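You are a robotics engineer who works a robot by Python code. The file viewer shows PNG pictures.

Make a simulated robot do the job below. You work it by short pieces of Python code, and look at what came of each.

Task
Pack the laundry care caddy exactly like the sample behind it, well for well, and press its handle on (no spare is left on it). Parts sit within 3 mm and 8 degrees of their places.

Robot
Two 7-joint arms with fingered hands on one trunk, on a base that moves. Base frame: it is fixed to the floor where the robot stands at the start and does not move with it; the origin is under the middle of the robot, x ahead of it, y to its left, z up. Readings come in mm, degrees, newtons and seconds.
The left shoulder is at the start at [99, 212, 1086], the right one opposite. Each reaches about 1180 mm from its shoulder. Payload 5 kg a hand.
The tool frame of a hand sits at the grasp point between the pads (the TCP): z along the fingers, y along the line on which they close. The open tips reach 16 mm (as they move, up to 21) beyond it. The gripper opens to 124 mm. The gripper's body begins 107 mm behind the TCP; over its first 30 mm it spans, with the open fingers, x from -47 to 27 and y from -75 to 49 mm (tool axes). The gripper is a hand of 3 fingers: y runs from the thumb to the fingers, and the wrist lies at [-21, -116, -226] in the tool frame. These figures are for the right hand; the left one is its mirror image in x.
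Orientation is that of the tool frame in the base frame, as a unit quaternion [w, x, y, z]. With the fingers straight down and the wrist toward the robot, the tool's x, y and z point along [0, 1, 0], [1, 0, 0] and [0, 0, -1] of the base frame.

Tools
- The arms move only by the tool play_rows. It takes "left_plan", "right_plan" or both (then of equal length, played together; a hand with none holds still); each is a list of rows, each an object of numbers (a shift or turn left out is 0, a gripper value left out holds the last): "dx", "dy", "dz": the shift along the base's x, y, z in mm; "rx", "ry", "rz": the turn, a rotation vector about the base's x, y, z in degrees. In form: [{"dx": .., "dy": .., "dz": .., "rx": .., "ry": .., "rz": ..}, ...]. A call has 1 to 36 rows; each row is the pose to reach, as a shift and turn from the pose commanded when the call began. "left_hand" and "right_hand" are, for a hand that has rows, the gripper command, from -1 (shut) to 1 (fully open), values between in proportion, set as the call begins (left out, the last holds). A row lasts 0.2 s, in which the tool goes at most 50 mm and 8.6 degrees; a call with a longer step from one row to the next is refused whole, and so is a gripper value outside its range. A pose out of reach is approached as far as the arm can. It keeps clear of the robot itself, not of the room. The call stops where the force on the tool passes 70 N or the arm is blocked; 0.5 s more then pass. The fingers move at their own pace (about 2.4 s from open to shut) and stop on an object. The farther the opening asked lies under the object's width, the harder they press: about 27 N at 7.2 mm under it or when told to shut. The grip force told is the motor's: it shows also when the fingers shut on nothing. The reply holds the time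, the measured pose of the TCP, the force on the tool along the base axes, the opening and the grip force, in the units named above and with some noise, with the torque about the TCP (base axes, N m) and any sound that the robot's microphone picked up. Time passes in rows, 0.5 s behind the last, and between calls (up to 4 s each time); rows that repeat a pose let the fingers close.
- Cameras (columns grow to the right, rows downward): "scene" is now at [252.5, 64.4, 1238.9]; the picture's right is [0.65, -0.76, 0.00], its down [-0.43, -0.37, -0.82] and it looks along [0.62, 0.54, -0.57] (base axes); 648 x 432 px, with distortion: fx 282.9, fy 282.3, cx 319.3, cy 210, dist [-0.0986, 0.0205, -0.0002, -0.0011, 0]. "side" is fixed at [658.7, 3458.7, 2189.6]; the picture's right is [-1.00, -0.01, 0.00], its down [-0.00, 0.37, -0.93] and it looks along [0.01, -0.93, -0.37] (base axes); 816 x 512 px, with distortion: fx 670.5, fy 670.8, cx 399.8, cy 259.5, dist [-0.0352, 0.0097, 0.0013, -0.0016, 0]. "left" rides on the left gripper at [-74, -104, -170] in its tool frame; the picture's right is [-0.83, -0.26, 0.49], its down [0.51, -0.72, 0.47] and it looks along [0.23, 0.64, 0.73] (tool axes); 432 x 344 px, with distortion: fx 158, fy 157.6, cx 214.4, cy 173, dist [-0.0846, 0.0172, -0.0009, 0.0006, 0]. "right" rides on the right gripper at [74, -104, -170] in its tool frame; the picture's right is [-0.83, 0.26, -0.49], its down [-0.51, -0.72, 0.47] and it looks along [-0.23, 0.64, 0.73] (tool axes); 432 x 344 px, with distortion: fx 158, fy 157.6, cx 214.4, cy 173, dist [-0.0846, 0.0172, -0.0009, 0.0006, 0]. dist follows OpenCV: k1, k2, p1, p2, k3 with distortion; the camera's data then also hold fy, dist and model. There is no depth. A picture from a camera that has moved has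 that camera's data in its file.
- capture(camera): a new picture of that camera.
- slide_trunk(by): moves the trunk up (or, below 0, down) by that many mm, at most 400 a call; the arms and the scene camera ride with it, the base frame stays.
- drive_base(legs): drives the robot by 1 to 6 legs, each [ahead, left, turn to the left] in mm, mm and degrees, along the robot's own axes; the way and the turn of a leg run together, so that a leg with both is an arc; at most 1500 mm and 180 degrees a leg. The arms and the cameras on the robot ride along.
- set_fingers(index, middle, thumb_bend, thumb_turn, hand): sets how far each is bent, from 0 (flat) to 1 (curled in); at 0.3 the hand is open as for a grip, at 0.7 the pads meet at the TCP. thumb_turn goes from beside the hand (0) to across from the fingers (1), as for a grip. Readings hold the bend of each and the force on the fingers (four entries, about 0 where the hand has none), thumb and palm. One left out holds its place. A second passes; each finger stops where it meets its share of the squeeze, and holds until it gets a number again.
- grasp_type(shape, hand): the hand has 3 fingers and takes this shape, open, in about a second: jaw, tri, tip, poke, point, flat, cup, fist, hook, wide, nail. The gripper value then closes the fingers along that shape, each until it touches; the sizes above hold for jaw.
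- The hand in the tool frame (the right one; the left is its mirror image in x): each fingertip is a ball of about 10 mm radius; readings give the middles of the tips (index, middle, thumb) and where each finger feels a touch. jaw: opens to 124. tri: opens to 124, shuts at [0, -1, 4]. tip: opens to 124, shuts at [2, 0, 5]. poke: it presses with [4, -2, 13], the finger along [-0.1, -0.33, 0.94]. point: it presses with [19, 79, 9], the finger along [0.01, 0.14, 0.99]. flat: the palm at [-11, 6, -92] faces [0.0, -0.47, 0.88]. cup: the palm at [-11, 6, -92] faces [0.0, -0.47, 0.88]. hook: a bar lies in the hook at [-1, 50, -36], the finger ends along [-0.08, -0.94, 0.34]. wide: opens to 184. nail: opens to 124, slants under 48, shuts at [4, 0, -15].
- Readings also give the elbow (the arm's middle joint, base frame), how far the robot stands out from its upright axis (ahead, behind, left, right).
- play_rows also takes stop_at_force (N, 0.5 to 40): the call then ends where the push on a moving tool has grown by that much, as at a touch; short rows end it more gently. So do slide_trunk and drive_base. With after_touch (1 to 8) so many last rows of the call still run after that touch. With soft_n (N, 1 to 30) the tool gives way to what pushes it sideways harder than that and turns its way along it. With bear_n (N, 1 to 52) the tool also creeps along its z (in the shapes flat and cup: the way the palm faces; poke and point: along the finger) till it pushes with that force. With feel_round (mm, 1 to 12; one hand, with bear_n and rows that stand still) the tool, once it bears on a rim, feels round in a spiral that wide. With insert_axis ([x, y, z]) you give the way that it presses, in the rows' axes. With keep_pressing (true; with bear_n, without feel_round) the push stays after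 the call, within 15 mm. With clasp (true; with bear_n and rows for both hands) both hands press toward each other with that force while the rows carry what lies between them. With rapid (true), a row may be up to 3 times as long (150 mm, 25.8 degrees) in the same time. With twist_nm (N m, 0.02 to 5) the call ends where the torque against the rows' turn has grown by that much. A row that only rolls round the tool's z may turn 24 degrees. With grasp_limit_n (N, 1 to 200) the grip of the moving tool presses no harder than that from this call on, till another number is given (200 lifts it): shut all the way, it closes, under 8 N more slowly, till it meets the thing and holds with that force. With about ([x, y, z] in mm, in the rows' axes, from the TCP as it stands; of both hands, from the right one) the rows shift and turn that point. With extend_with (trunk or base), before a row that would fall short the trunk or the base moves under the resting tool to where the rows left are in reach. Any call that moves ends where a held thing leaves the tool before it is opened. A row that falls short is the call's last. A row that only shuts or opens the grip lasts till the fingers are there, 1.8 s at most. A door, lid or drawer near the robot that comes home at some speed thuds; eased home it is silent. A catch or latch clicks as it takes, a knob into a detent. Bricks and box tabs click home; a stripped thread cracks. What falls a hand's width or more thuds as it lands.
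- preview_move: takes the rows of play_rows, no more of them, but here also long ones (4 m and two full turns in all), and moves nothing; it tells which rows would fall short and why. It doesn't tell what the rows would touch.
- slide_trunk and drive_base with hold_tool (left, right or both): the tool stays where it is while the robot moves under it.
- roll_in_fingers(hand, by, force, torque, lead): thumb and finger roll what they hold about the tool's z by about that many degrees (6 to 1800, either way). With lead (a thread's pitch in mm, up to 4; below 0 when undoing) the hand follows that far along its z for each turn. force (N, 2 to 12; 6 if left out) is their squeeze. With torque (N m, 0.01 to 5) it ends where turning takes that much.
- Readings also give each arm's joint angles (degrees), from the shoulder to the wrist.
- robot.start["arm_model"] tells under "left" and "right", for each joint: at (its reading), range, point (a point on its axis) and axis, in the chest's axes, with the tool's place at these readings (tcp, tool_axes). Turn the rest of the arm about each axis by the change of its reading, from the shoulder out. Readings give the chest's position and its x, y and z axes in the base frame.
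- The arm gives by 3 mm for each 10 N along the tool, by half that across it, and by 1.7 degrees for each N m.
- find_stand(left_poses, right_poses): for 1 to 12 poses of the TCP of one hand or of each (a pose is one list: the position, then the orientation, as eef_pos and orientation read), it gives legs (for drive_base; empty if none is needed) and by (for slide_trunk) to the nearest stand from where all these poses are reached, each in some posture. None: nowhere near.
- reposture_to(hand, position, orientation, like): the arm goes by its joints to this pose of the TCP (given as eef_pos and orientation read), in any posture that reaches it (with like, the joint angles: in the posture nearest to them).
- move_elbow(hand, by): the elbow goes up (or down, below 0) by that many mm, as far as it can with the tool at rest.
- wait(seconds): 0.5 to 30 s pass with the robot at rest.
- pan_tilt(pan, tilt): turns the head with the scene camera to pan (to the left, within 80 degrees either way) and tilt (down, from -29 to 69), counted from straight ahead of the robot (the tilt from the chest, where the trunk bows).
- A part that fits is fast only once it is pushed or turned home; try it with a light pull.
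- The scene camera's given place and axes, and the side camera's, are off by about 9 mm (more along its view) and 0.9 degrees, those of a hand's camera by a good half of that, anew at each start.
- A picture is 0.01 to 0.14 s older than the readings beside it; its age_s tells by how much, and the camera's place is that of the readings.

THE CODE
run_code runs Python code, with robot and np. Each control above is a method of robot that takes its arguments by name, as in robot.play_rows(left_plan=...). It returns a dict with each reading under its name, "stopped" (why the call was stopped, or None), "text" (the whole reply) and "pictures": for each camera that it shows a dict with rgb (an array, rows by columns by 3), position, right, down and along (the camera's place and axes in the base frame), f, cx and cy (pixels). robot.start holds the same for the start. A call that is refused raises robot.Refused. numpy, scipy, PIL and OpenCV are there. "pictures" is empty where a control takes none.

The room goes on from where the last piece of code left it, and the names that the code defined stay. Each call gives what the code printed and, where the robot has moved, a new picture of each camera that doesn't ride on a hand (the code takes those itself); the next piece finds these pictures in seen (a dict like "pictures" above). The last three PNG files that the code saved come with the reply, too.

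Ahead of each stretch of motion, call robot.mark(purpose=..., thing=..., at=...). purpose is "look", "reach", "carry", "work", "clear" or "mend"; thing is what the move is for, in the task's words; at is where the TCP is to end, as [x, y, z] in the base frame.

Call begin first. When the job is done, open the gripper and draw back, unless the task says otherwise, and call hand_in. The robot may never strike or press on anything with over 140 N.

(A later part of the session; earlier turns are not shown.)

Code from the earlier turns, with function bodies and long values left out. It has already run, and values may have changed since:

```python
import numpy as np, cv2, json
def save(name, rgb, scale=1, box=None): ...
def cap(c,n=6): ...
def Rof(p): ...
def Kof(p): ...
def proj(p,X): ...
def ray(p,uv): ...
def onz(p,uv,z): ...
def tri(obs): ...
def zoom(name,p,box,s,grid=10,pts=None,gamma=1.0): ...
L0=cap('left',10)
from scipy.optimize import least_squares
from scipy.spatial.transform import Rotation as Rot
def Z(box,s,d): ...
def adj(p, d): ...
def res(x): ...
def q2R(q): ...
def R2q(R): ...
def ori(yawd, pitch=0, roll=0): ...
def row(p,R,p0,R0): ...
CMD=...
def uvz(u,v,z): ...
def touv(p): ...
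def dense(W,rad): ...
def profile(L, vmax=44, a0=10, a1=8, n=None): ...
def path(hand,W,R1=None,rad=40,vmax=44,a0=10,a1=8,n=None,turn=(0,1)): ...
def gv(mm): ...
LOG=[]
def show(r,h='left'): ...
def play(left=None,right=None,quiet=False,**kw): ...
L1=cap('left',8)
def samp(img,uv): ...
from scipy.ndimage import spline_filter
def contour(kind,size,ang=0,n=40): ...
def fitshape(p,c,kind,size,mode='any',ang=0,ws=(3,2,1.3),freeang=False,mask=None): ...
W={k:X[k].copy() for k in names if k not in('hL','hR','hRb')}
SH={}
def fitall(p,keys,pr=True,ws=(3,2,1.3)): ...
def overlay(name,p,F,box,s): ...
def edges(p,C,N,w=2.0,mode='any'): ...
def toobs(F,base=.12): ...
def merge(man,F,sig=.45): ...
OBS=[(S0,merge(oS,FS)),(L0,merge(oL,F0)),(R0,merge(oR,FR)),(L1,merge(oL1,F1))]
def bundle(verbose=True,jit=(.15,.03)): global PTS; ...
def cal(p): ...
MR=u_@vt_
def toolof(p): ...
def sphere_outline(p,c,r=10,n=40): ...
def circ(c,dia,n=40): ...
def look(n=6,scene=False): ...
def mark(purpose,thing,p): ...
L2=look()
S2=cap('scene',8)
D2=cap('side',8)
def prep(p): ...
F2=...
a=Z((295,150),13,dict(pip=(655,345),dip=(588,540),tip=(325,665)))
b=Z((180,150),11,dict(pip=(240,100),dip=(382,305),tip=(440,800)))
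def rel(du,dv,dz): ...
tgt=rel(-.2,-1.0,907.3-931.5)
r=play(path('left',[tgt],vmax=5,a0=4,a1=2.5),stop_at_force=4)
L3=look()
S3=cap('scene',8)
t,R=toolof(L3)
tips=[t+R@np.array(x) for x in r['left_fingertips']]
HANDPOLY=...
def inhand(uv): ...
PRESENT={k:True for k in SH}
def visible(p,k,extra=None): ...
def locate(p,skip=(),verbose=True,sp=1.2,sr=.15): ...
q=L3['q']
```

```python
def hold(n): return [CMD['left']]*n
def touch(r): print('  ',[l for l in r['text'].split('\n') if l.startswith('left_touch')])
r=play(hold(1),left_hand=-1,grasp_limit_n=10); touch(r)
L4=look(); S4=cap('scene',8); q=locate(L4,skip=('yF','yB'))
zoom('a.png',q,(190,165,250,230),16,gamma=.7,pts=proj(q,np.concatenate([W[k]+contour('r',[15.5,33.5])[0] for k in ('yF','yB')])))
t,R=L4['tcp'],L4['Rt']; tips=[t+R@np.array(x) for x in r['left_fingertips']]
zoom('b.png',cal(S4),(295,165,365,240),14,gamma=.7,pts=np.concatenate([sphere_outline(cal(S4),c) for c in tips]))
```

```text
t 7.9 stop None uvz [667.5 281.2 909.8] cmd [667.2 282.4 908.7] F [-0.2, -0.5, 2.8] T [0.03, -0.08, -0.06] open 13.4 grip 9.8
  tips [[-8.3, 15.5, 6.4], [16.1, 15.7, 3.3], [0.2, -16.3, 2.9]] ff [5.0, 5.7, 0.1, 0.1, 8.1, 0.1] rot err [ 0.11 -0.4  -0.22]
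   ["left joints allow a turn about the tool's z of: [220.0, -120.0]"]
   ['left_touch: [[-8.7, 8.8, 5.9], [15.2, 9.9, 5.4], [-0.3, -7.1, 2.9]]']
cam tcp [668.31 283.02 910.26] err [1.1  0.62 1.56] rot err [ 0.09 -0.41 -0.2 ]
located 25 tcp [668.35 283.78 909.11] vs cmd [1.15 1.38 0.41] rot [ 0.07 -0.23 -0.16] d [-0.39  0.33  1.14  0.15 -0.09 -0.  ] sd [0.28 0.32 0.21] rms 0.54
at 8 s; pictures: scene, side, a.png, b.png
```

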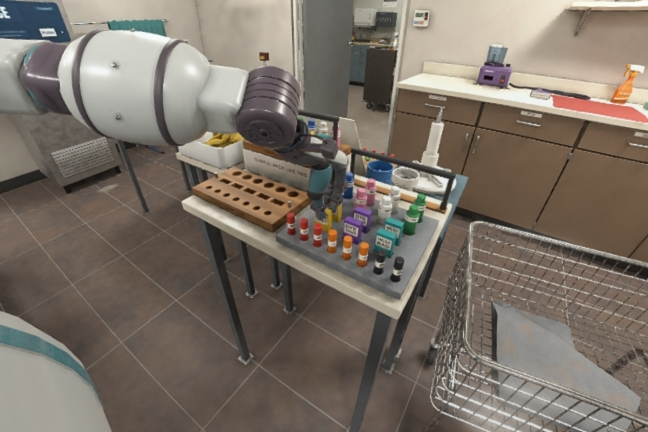

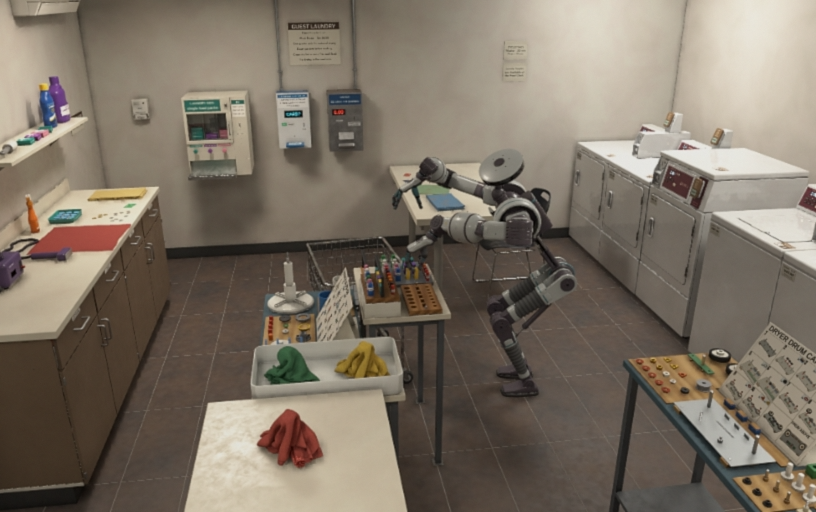

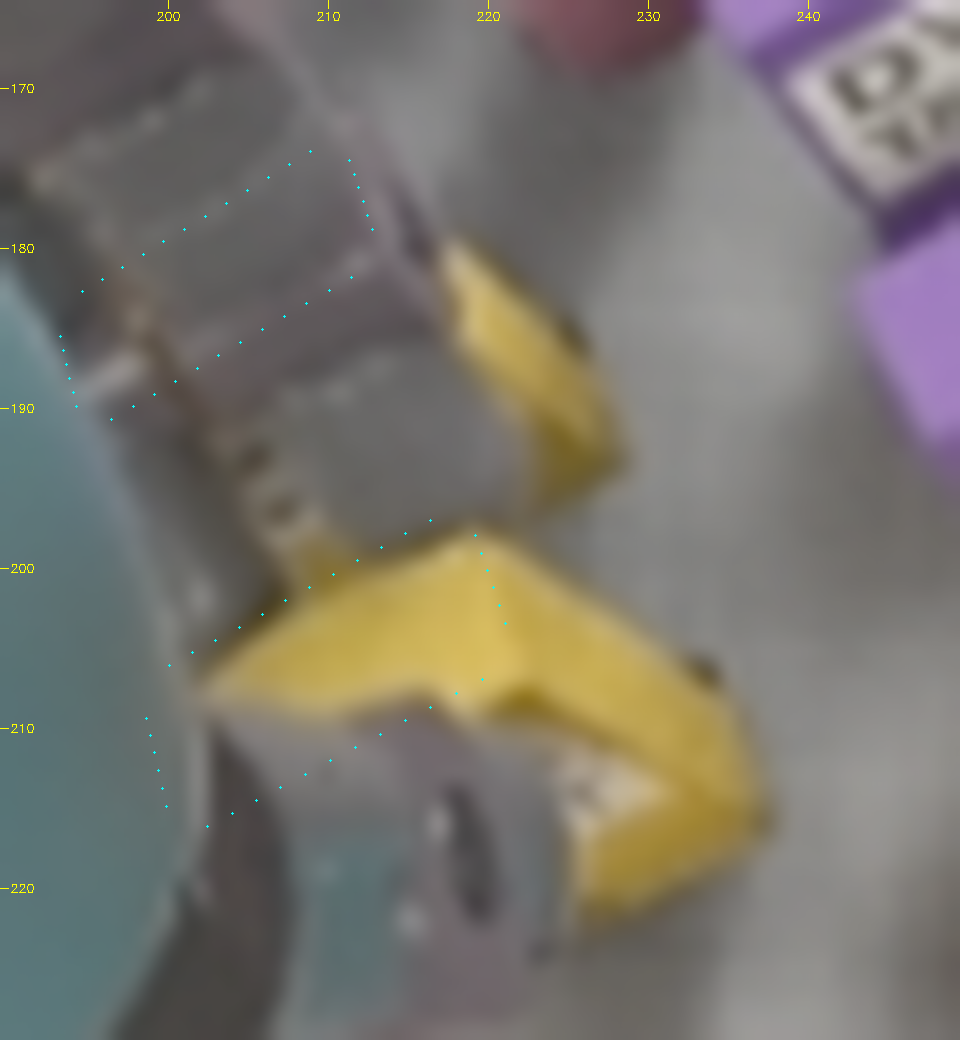

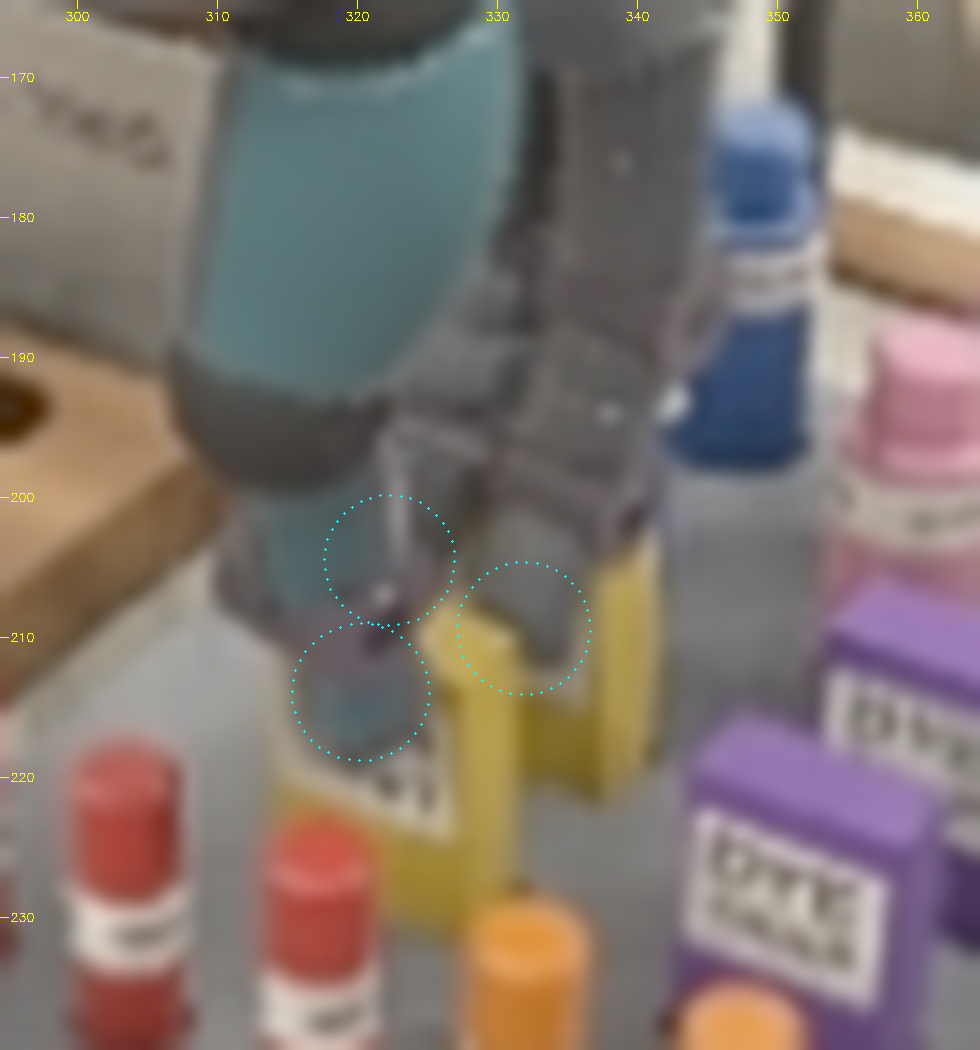

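```python
MP=np.array([-73.6,-104.1,-170.0])+4.5*MR[2]
tgt=rel(0,3,44)
mark('mend','yellow dryer sheet box',tgt)
r=play(hold(1)+path('left',[rel(0,0,20),tgt],rad=10,a0=6,a1=6),left_hand=gv(20))
r=robot.grasp_type(shape='tip',hand='left'); LOG.append(r); show(r); print(r['left_bend'])
L5=look(); S5=cap('scene',8); q=locate(L5,skip=('yF','yB'))
save('a.png',L5['rgb'],3)
zoom('b.png',cal(S5),(280,120,380,240),9,gamma=.7)
```

```text
t 10.2 stop None uvz [667.  285.6 951.9] cmd [667.2 285.4 952.7] F [-1.2, -0.2, -0.3] T [0.02, 0.02, 0.03] open 21.4 grip 0.0
  tips [[-8.8, 19.3, 5.8], [15.7, 19.5, 3.8], [-0.8, -19.5, 2.5]] ff [0.0, 0.0, 0.0, 0.1, 0.0, 0.1] rot err [ 0.01 -0.16  0.01]
   ["left joints allow a turn about the tool's z of: [220.0, -130.0]"]
t 11.1 stop None uvz [667.2 285.2 951.9] cmd [667.2 285.4 952.7] F [-1.1, 1.1, 1.1] T [-0.01, -0.01, 0.03] open 117.9 grip 0.1
  tips [[-1.3, 68.2, 4.4], [13.7, -3.7, -54.1], [-0.5, -72.1, 2.1]] ff [0.0, 0.0, 0.1, 0.0, 0.0, 0.0] rot err [ 0.01 -0.16  0.01]
[0.31, 0.92, 0.32, 0.98]
cam tcp [665.57 285.24 956.42] err [-1.63 -0.16  3.72] rot err [-0.03 -0.35 -0.16]
located 29 tcp [665.26 285.75 954.54] vs cmd [-1.94  0.35  1.84] rot [ 0.05 -0.16 -0.13] d [ 0.57  0.7   1.42  0.19 -0.02 -0.07] sd [0.32 0.38 0.24] rms 0.51
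at 15 s; pictures: scene, side, a.png, b.png
```

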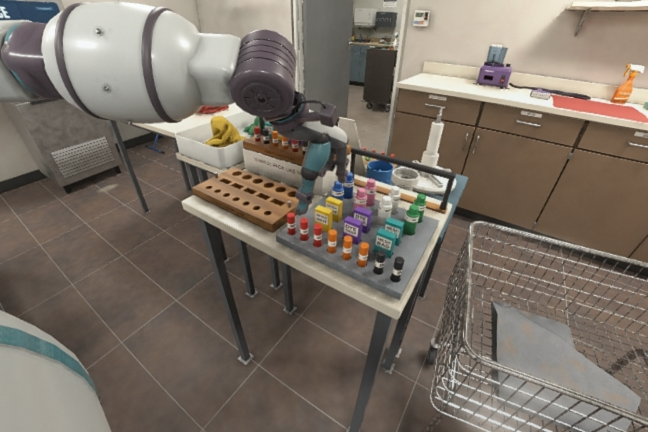

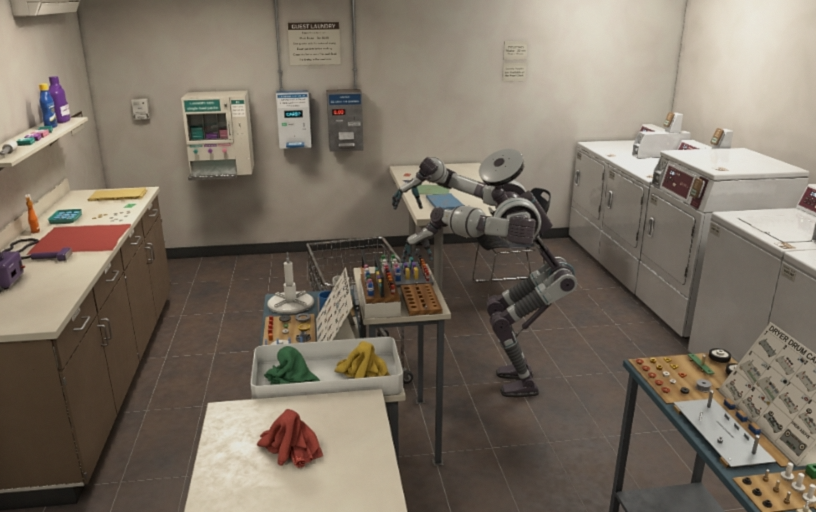

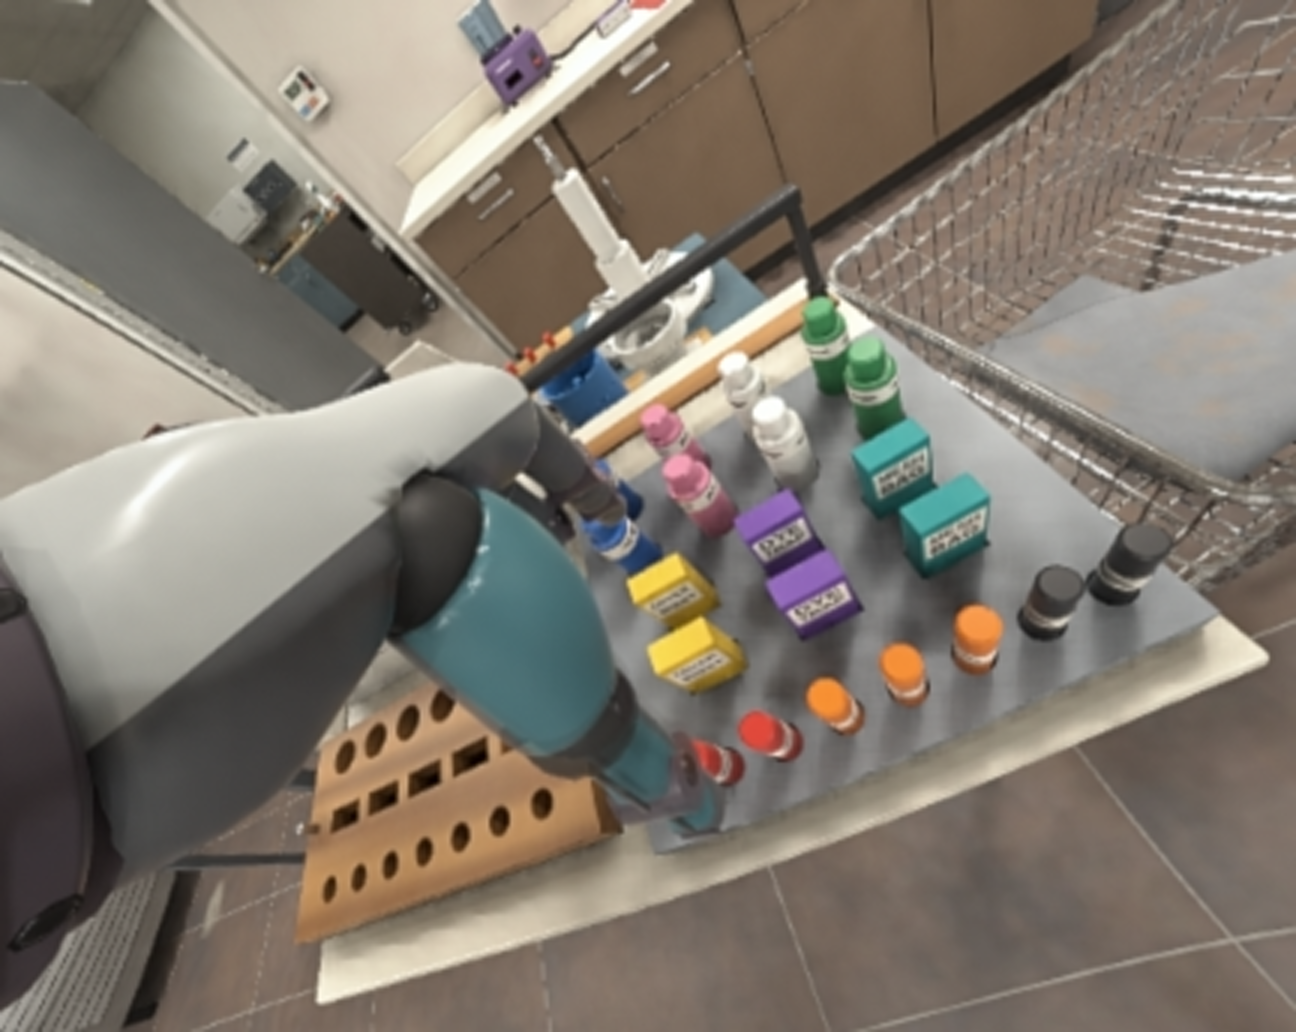

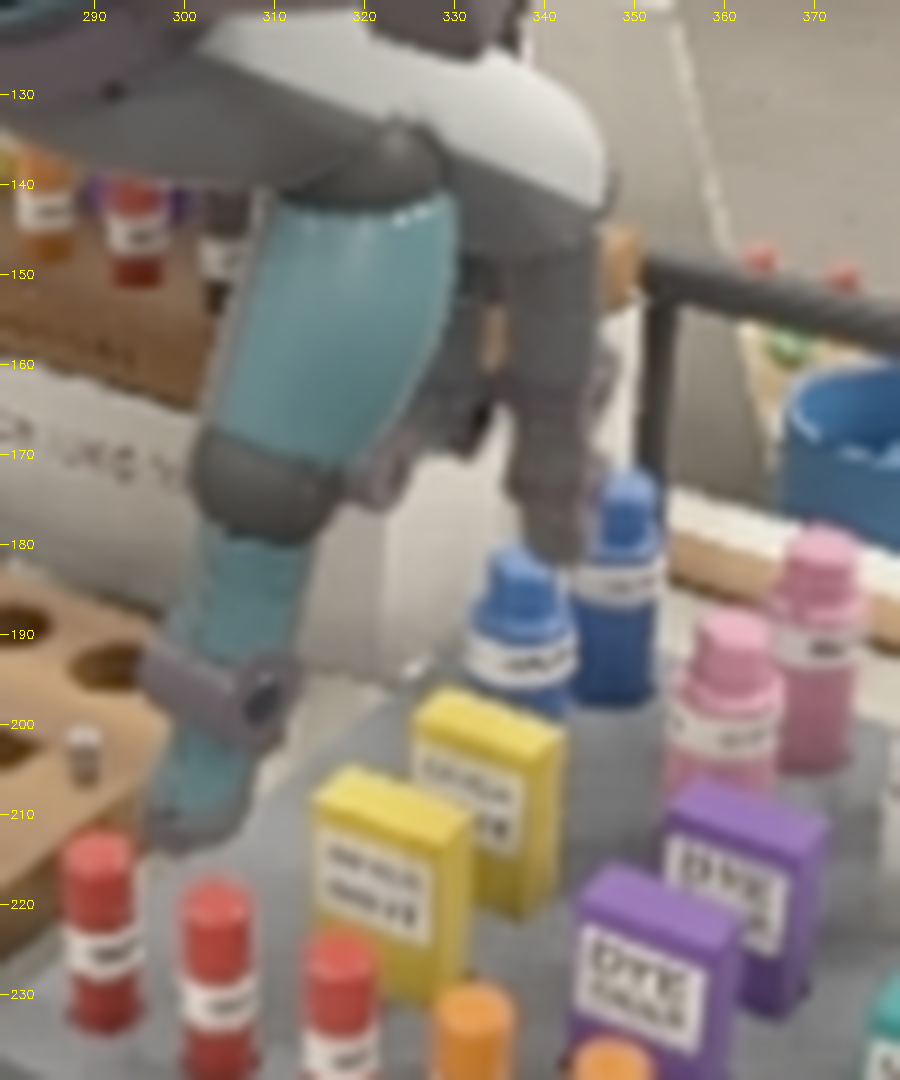

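```python
RB=ori(8.5,-4)
def aim(p,goal):  # command that brings the true TCP to goal (u,v,z), from the located picture p
    return CMD['left'][0]+uvz(*goal)-p['tcp']
c=touv(W['yF'])
tgt=aim(L5,(c[0]-.8,c[1]+1.0,931))
mark('reach','yellow dryer sheet box',tgt)
r=play(path('left',[tgt],RB,a0=1,a1=1,vmax=4,n=9),left_hand=gv(21))
L6=look(); S6=cap('scene',8); q=locate(L6,skip=('yF','yB'))
t,R=L6['tcp'],L6['Rt']; tips=[t+R@np.array(x) for x in r['left_fingertips']]
print([np.round(touv(x),1) for x in tips])
zoom('a.png',q,(180,150,270,250),11,gamma=.7,pts=np.concatenate([sphere_outline(q,tips[0],7),sphere_outline(q,tips[2],9.5)]))
zoom('b.png',cal(S6),(295,150,365,240),13,gamma=.7,pts=np.concatenate([sphere_outline(cal(S6),tips[0],7),sphere_outline(cal(S6),tips[2],9.5)]))
D6=cap('side',10); zoom('c.png',D6,(390,235,430,285),20,gamma=.6,grid=5)
```

```text
t 17.3 stop None uvz [668.1 287.6 929.8] cmd [668.5 287.9 929.2] F [-0.2, 0.4, 0.2] T [-0.01, 0.03, 0.04] open 23.0 grip 0.1
  tips [[-1.0, 18.5, 5.0], [13.3, -3.4, -57.5], [0.0, -21.8, 3.4]] ff [0.1, 0.0, 0.0, 0.0, 0.0, 0.0] rot err [-0.29 -0.09 -0.15]
   ["left joints allow a turn about the tool's z of: [230.0, -120.0]"]
cam tcp [667.65 288.4  932.33] err [-0.8   0.52  3.18] rot err [-0.17 -0.09 -0.15]
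located 28 tcp [666.9  287.93 931.62] vs cmd [-1.55  0.04  2.46] rot [-0.18  0.04 -0.16] d [ 0.68  0.3  -0.07  0.1  -0.08 -0.03] sd [0.26 0.32 0.22] rms 0.56
[array([685.7, 286.9, 927.9]), array([659.6, 301.4, 988.7]), array([645.4, 288. , 926.7])]
at 17 s; pictures: scene, side, a.png, b.png, c.png
```

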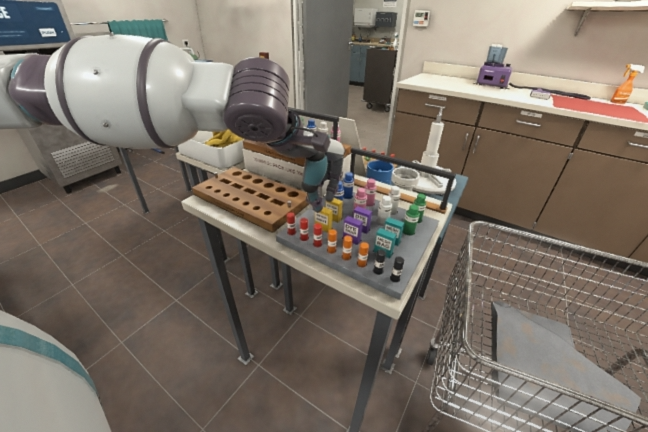

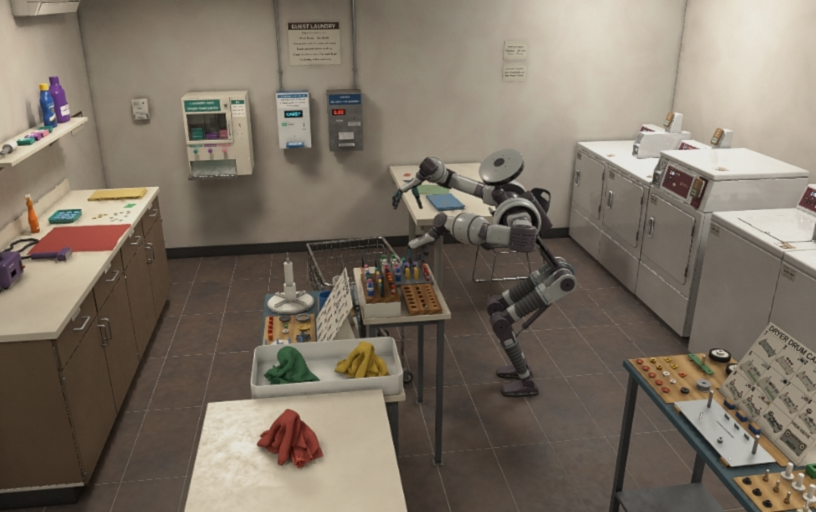

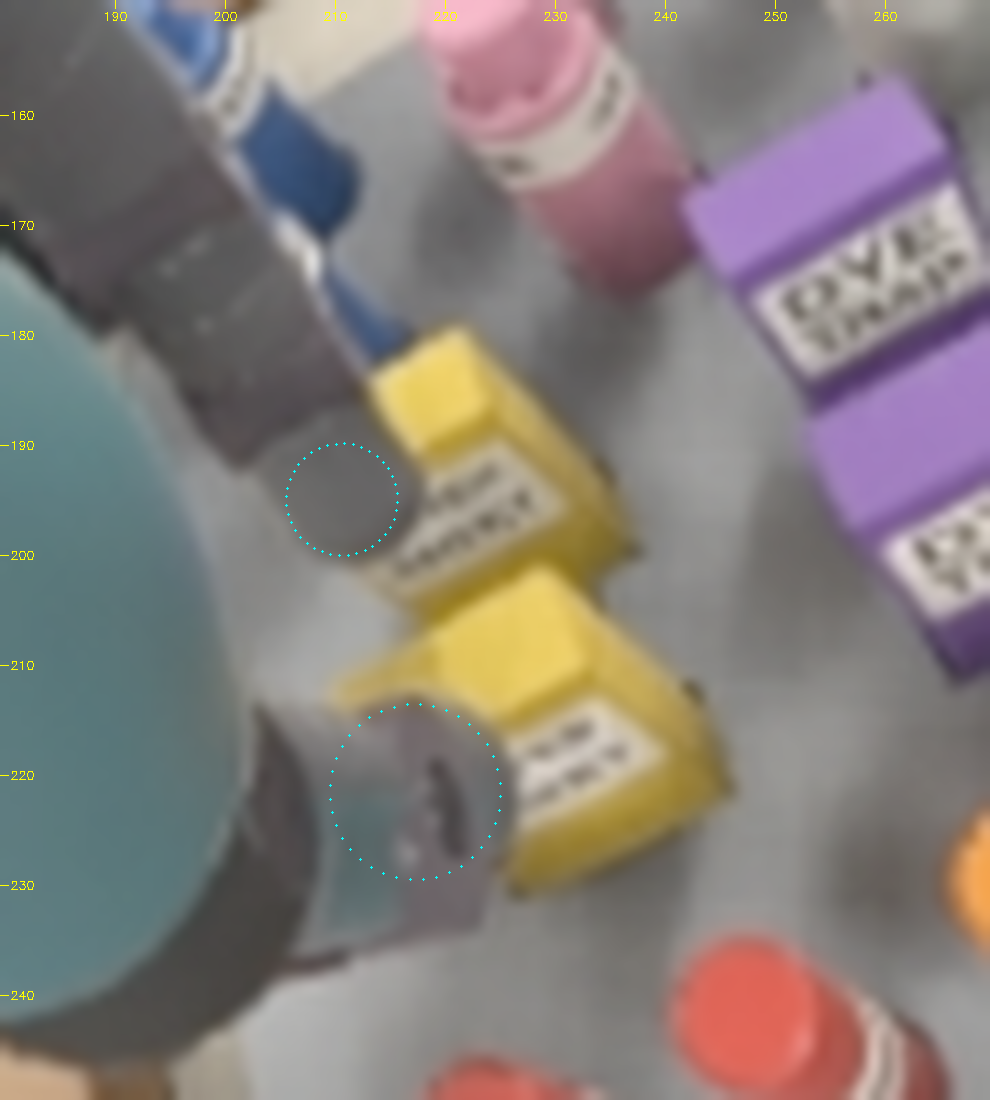

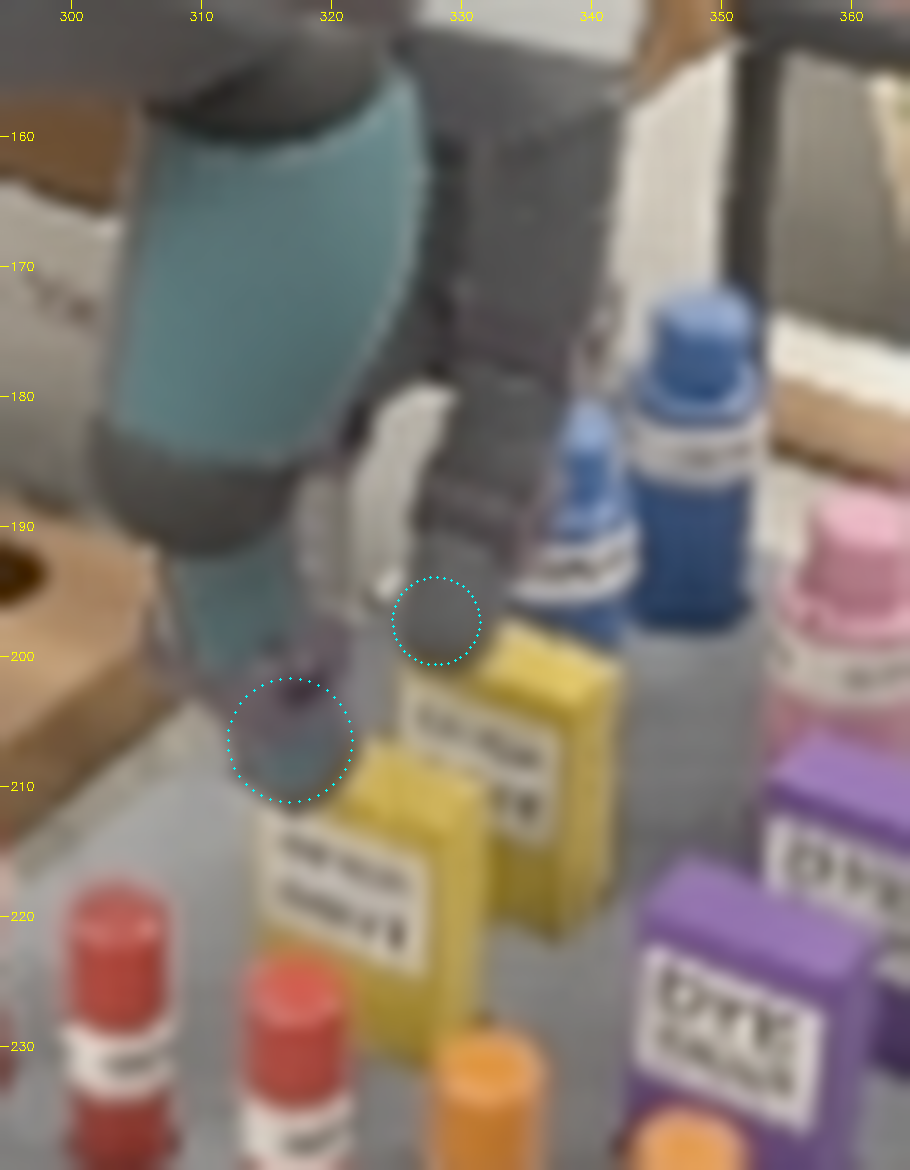

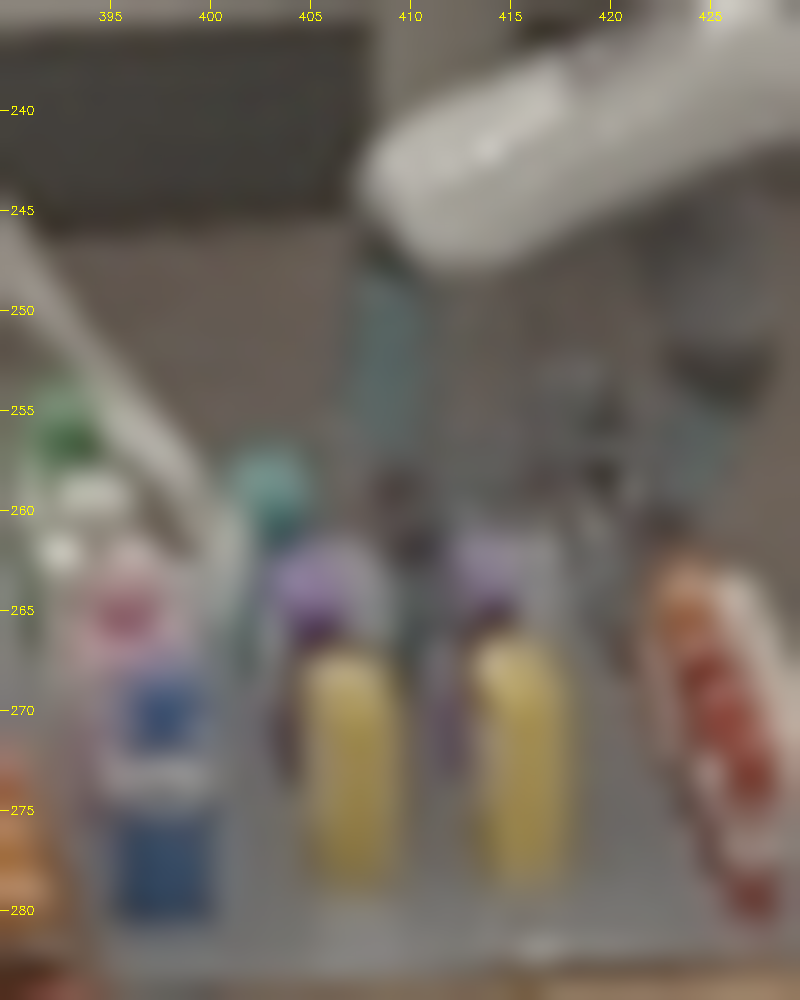

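```python
MP=MP-1.0*MR[0]
tgt=rel(.4,.6,-26)
mark('reach','yellow dryer sheet box',tgt)
r=play(path('left',[tgt],vmax=5,a0=4,a1=2.5),stop_at_force=3); touch(r)
L7=look(); q=locate(L7,skip=('yF','yB'))
t,R=L7['tcp'],L7['Rt']; tips=[t+R@np.array(x) for x in r['left_fingertips']]
print([np.round(touv(x),1) for x in tips])
zoom('a.png',q,(190,165,250,230),14,gamma=.7,pts=proj(q,np.concatenate([W[k]+contour('r',[15.5,33.5])[0] for k in ('yF','yB')])))
```

```text
t 19.0 stop None uvz [669.  289.6 903.6] cmd [668.9 288.5 903.2] F [0.0, -0.6, -0.3] T [0.0, -0.01, -0.02] open 20.4 grip 0.0
  tips [[-2.2, 20.0, 5.0], [14.3, -4.3, -56.9], [0.4, -21.3, 4.6]] ff [0.1, 0.1, 0.0, 0.0, 0.0, 0.1] rot err [-0.29 -0.09 -0.15]
   ["left joints allow a turn about the tool's z of: [230.0, -120.0]"]
   []
cam tcp [666.95 287.97 906.35] err [-1.9  -0.52  3.19] rot err [-0.24 -0.1  -0.36]
located 25 tcp [666.83 288.13 905.66] vs cmd [-2.03 -0.36  2.51] rot [-0.17  0.06 -0.18] d [ 0.43 -0.34  0.6   0.24  0.06  0.03] sd [0.27 0.33 0.21] rms 0.43
[array([687.1, 285.8, 902.1]), array([658.7, 302.6, 962.1]), array([645.9, 288.6, 899.6])]
at 19 s; pictures: scene, side, a.png
```

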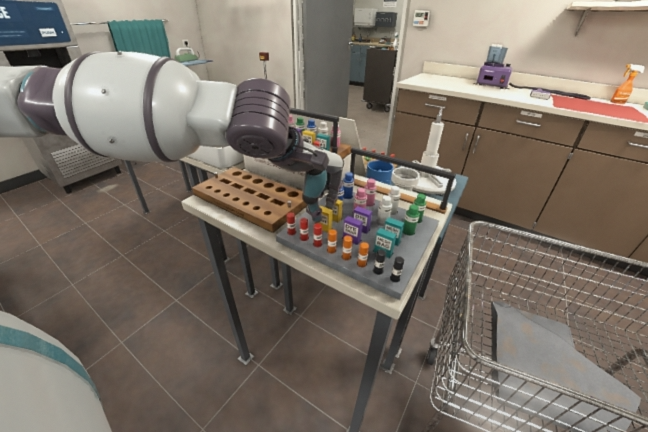

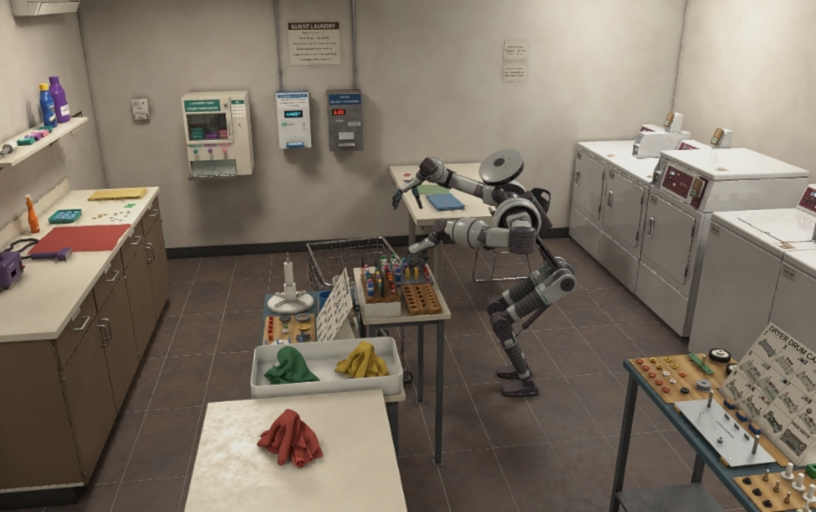

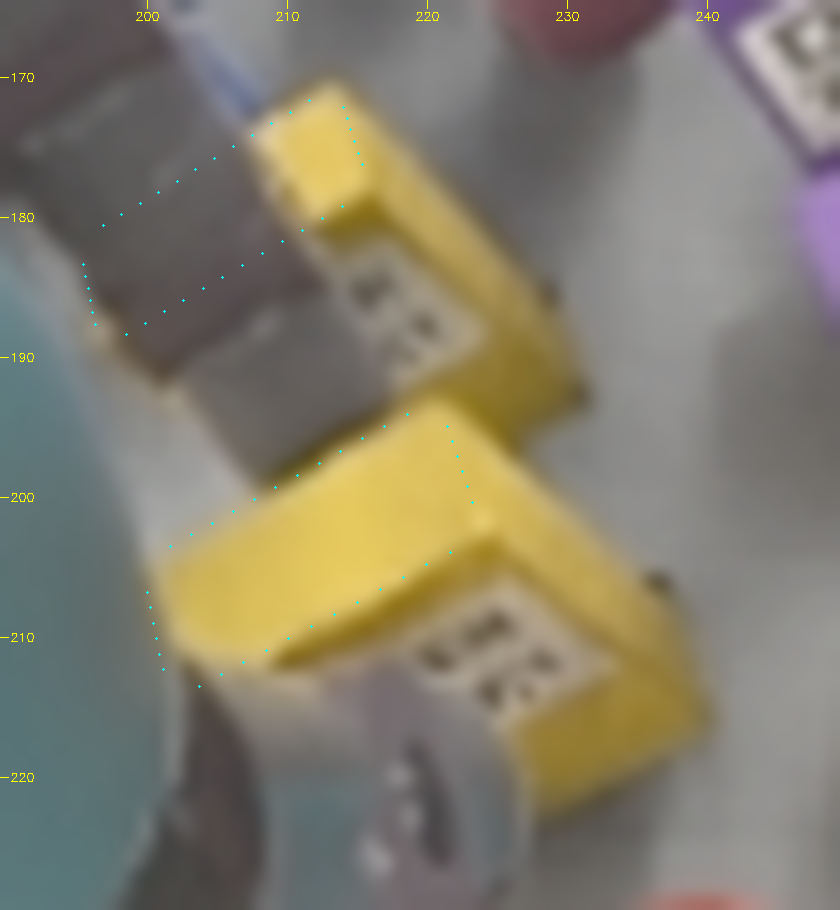

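```python
r=play(hold(1),left_hand=-1,grasp_limit_n=10); touch(r)
L8=look(); q=locate(L8,skip=('yF','yB'))
t,R=L8['tcp'],L8['Rt']
import re
def touches(r):
    l=[l for l in r['text'].split('\n') if l.startswith('left_touch')]
    if not l: return []
    return [np.array([float(x) for x in m.split(',')]) for m in re.findall(r'\[([-0-9., ]+)\]',l[0])]
print([np.round(touv(t+R@x),1) for x in touches(r)])
zoom('a.png',q,(190,165,250,230),14,gamma=.7,pts=proj(q,np.concatenate([W[k]+contour('r',[15.5,33.5])[0] for k in ('yF','yB')])))
```

```text
t 20.3 stop None uvz [669.  289.7 903.7] cmd [668.9 288.5 903.2] F [-0.2, -0.2, 0.7] T [-0.01, 0.02, -0.01] open 10.5 grip 10.1
  tips [[-2.5, 16.3, 5.0], [13.1, -5.1, -63.0], [0.0, -14.6, 3.0]] ff [10.3, 0.0, 0.0, 0.0, 10.4, 0.0] rot err [-0.29 -0.09 -0.15]
   ["left joints allow a turn about the tool's z of: [230.0, -120.0]"]
   ['left_touch: [[-2.1, 9.1, 5.1], -, [-0.8, -7.2, 3.1]]']
cam tcp [666.89 288.09 906.47] err [-1.96 -0.39  3.32] rot err [-0.25 -0.12 -0.34]
located 27 tcp [666.99 288.57 905.44] vs cmd [-1.87  0.08  2.29] rot [-0.19  0.06 -0.16] d [ 0.25 -0.18  1.07  0.25  0.05  0.03] sd [0.27 0.32 0.2 ] rms 0.47
[array([676.4, 286.4, 901. ]), array([660. , 287.8, 901.9])]
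at 20 s; pictures: scene, side, a.png
```

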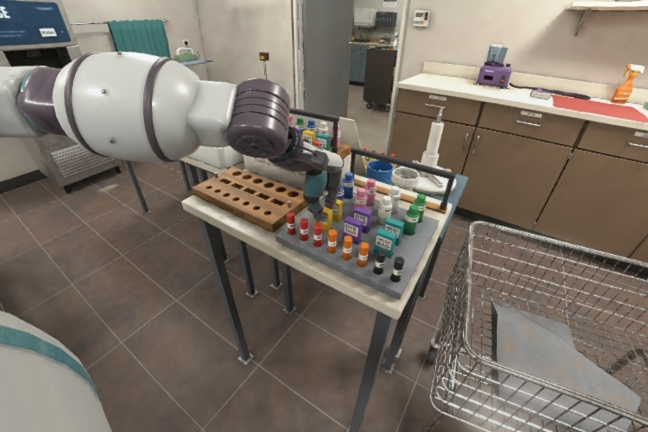

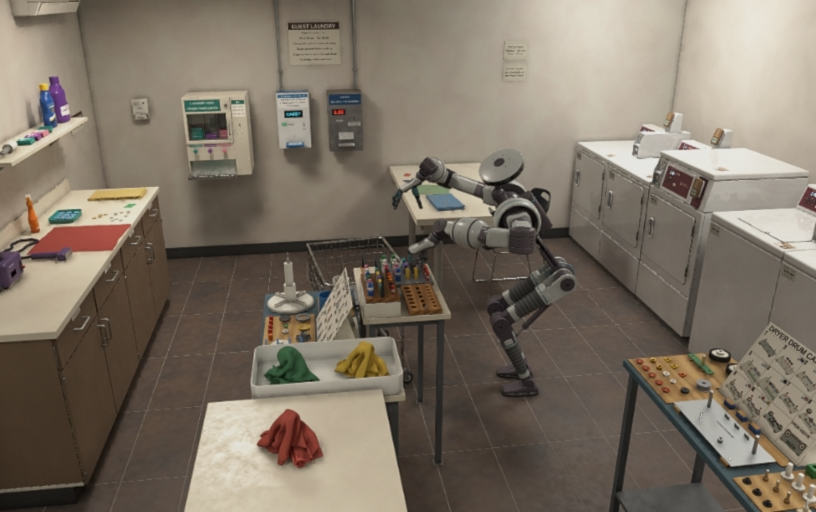

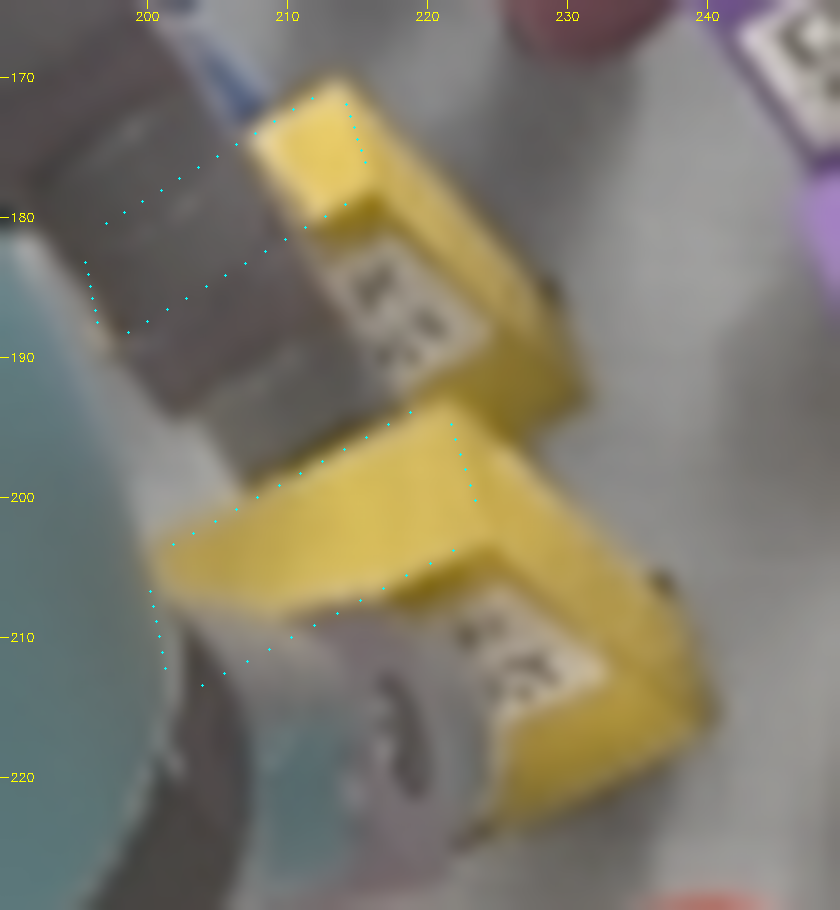

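```python
PRESENT['yF']=False
w=touv(W['X2'])
tgt=aim(L8,(w[0]-.5,w[1]+1.3,937))
p0=CMD['left'][0]; top=p0[2]+66
mark('carry','yellow dryer sheet box',tgt-uvz(0,0,31))
r=play(path('left',[np.r_[p0[:2],top],np.r_[tgt[:2],top],tgt],rad=[(44,50),(60,28)],a0=7,a1=6)); touch(r)
L9=look(); q=locate(L9,skip=('X2','X1','B1','B2')); S9=cap('scene',8)
save('a.png',L9['rgb'],3)
zoom('b.png',q,(190,175,270,245),14,gamma=.7,pts=proj(q,W['X2']+contour('r',[17.5,35.5])[0]))
zoom('c.png',cal(S9),(205,130,275,205),14,gamma=.7,pts=proj(cal(S9),W['X2']+contour('r',[17.5,35.5])[0]))
```

```text
t 23.8 stop None uvz [682.9 574.  933.9] cmd [683.6 571.3 934.7] F [-0.5, -0.6, -1.2] T [0.0, -0.02, 0.02] open 9.9 grip 10.0
  tips [[-2.5, 16.3, 5.0], [13.3, -2.3, -71.8], [-0.3, -14.6, 3.4]] ff [9.8, 0.1, 0.0, 0.1, 9.8, 0.1] rot err [-0.29 -0.09 -0.15]
   ["left joints allow a turn about the tool's z of: [110.0, -190.0]"]
   ['left_touch: [[-3.2, 9.2, 4.1], -, [-1.0, -7.0, 4.4]]']
cam tcp [681.53 572.13 935.59] err [-2.1   0.81  0.88] rot err [-0.23 -0.11 -0.22]
located 18 tcp [681.57 572.28 937.02] vs cmd [-2.06  0.95  2.3 ] rot [-0.13 -0.09 -0.22] d [-0.61 -0.83 -0.88  0.04  0.05 -0.07] sd [0.37 0.35 0.23] rms 0.8
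at 24 s; pictures: scene, side, a.png, b.png, c.png
```

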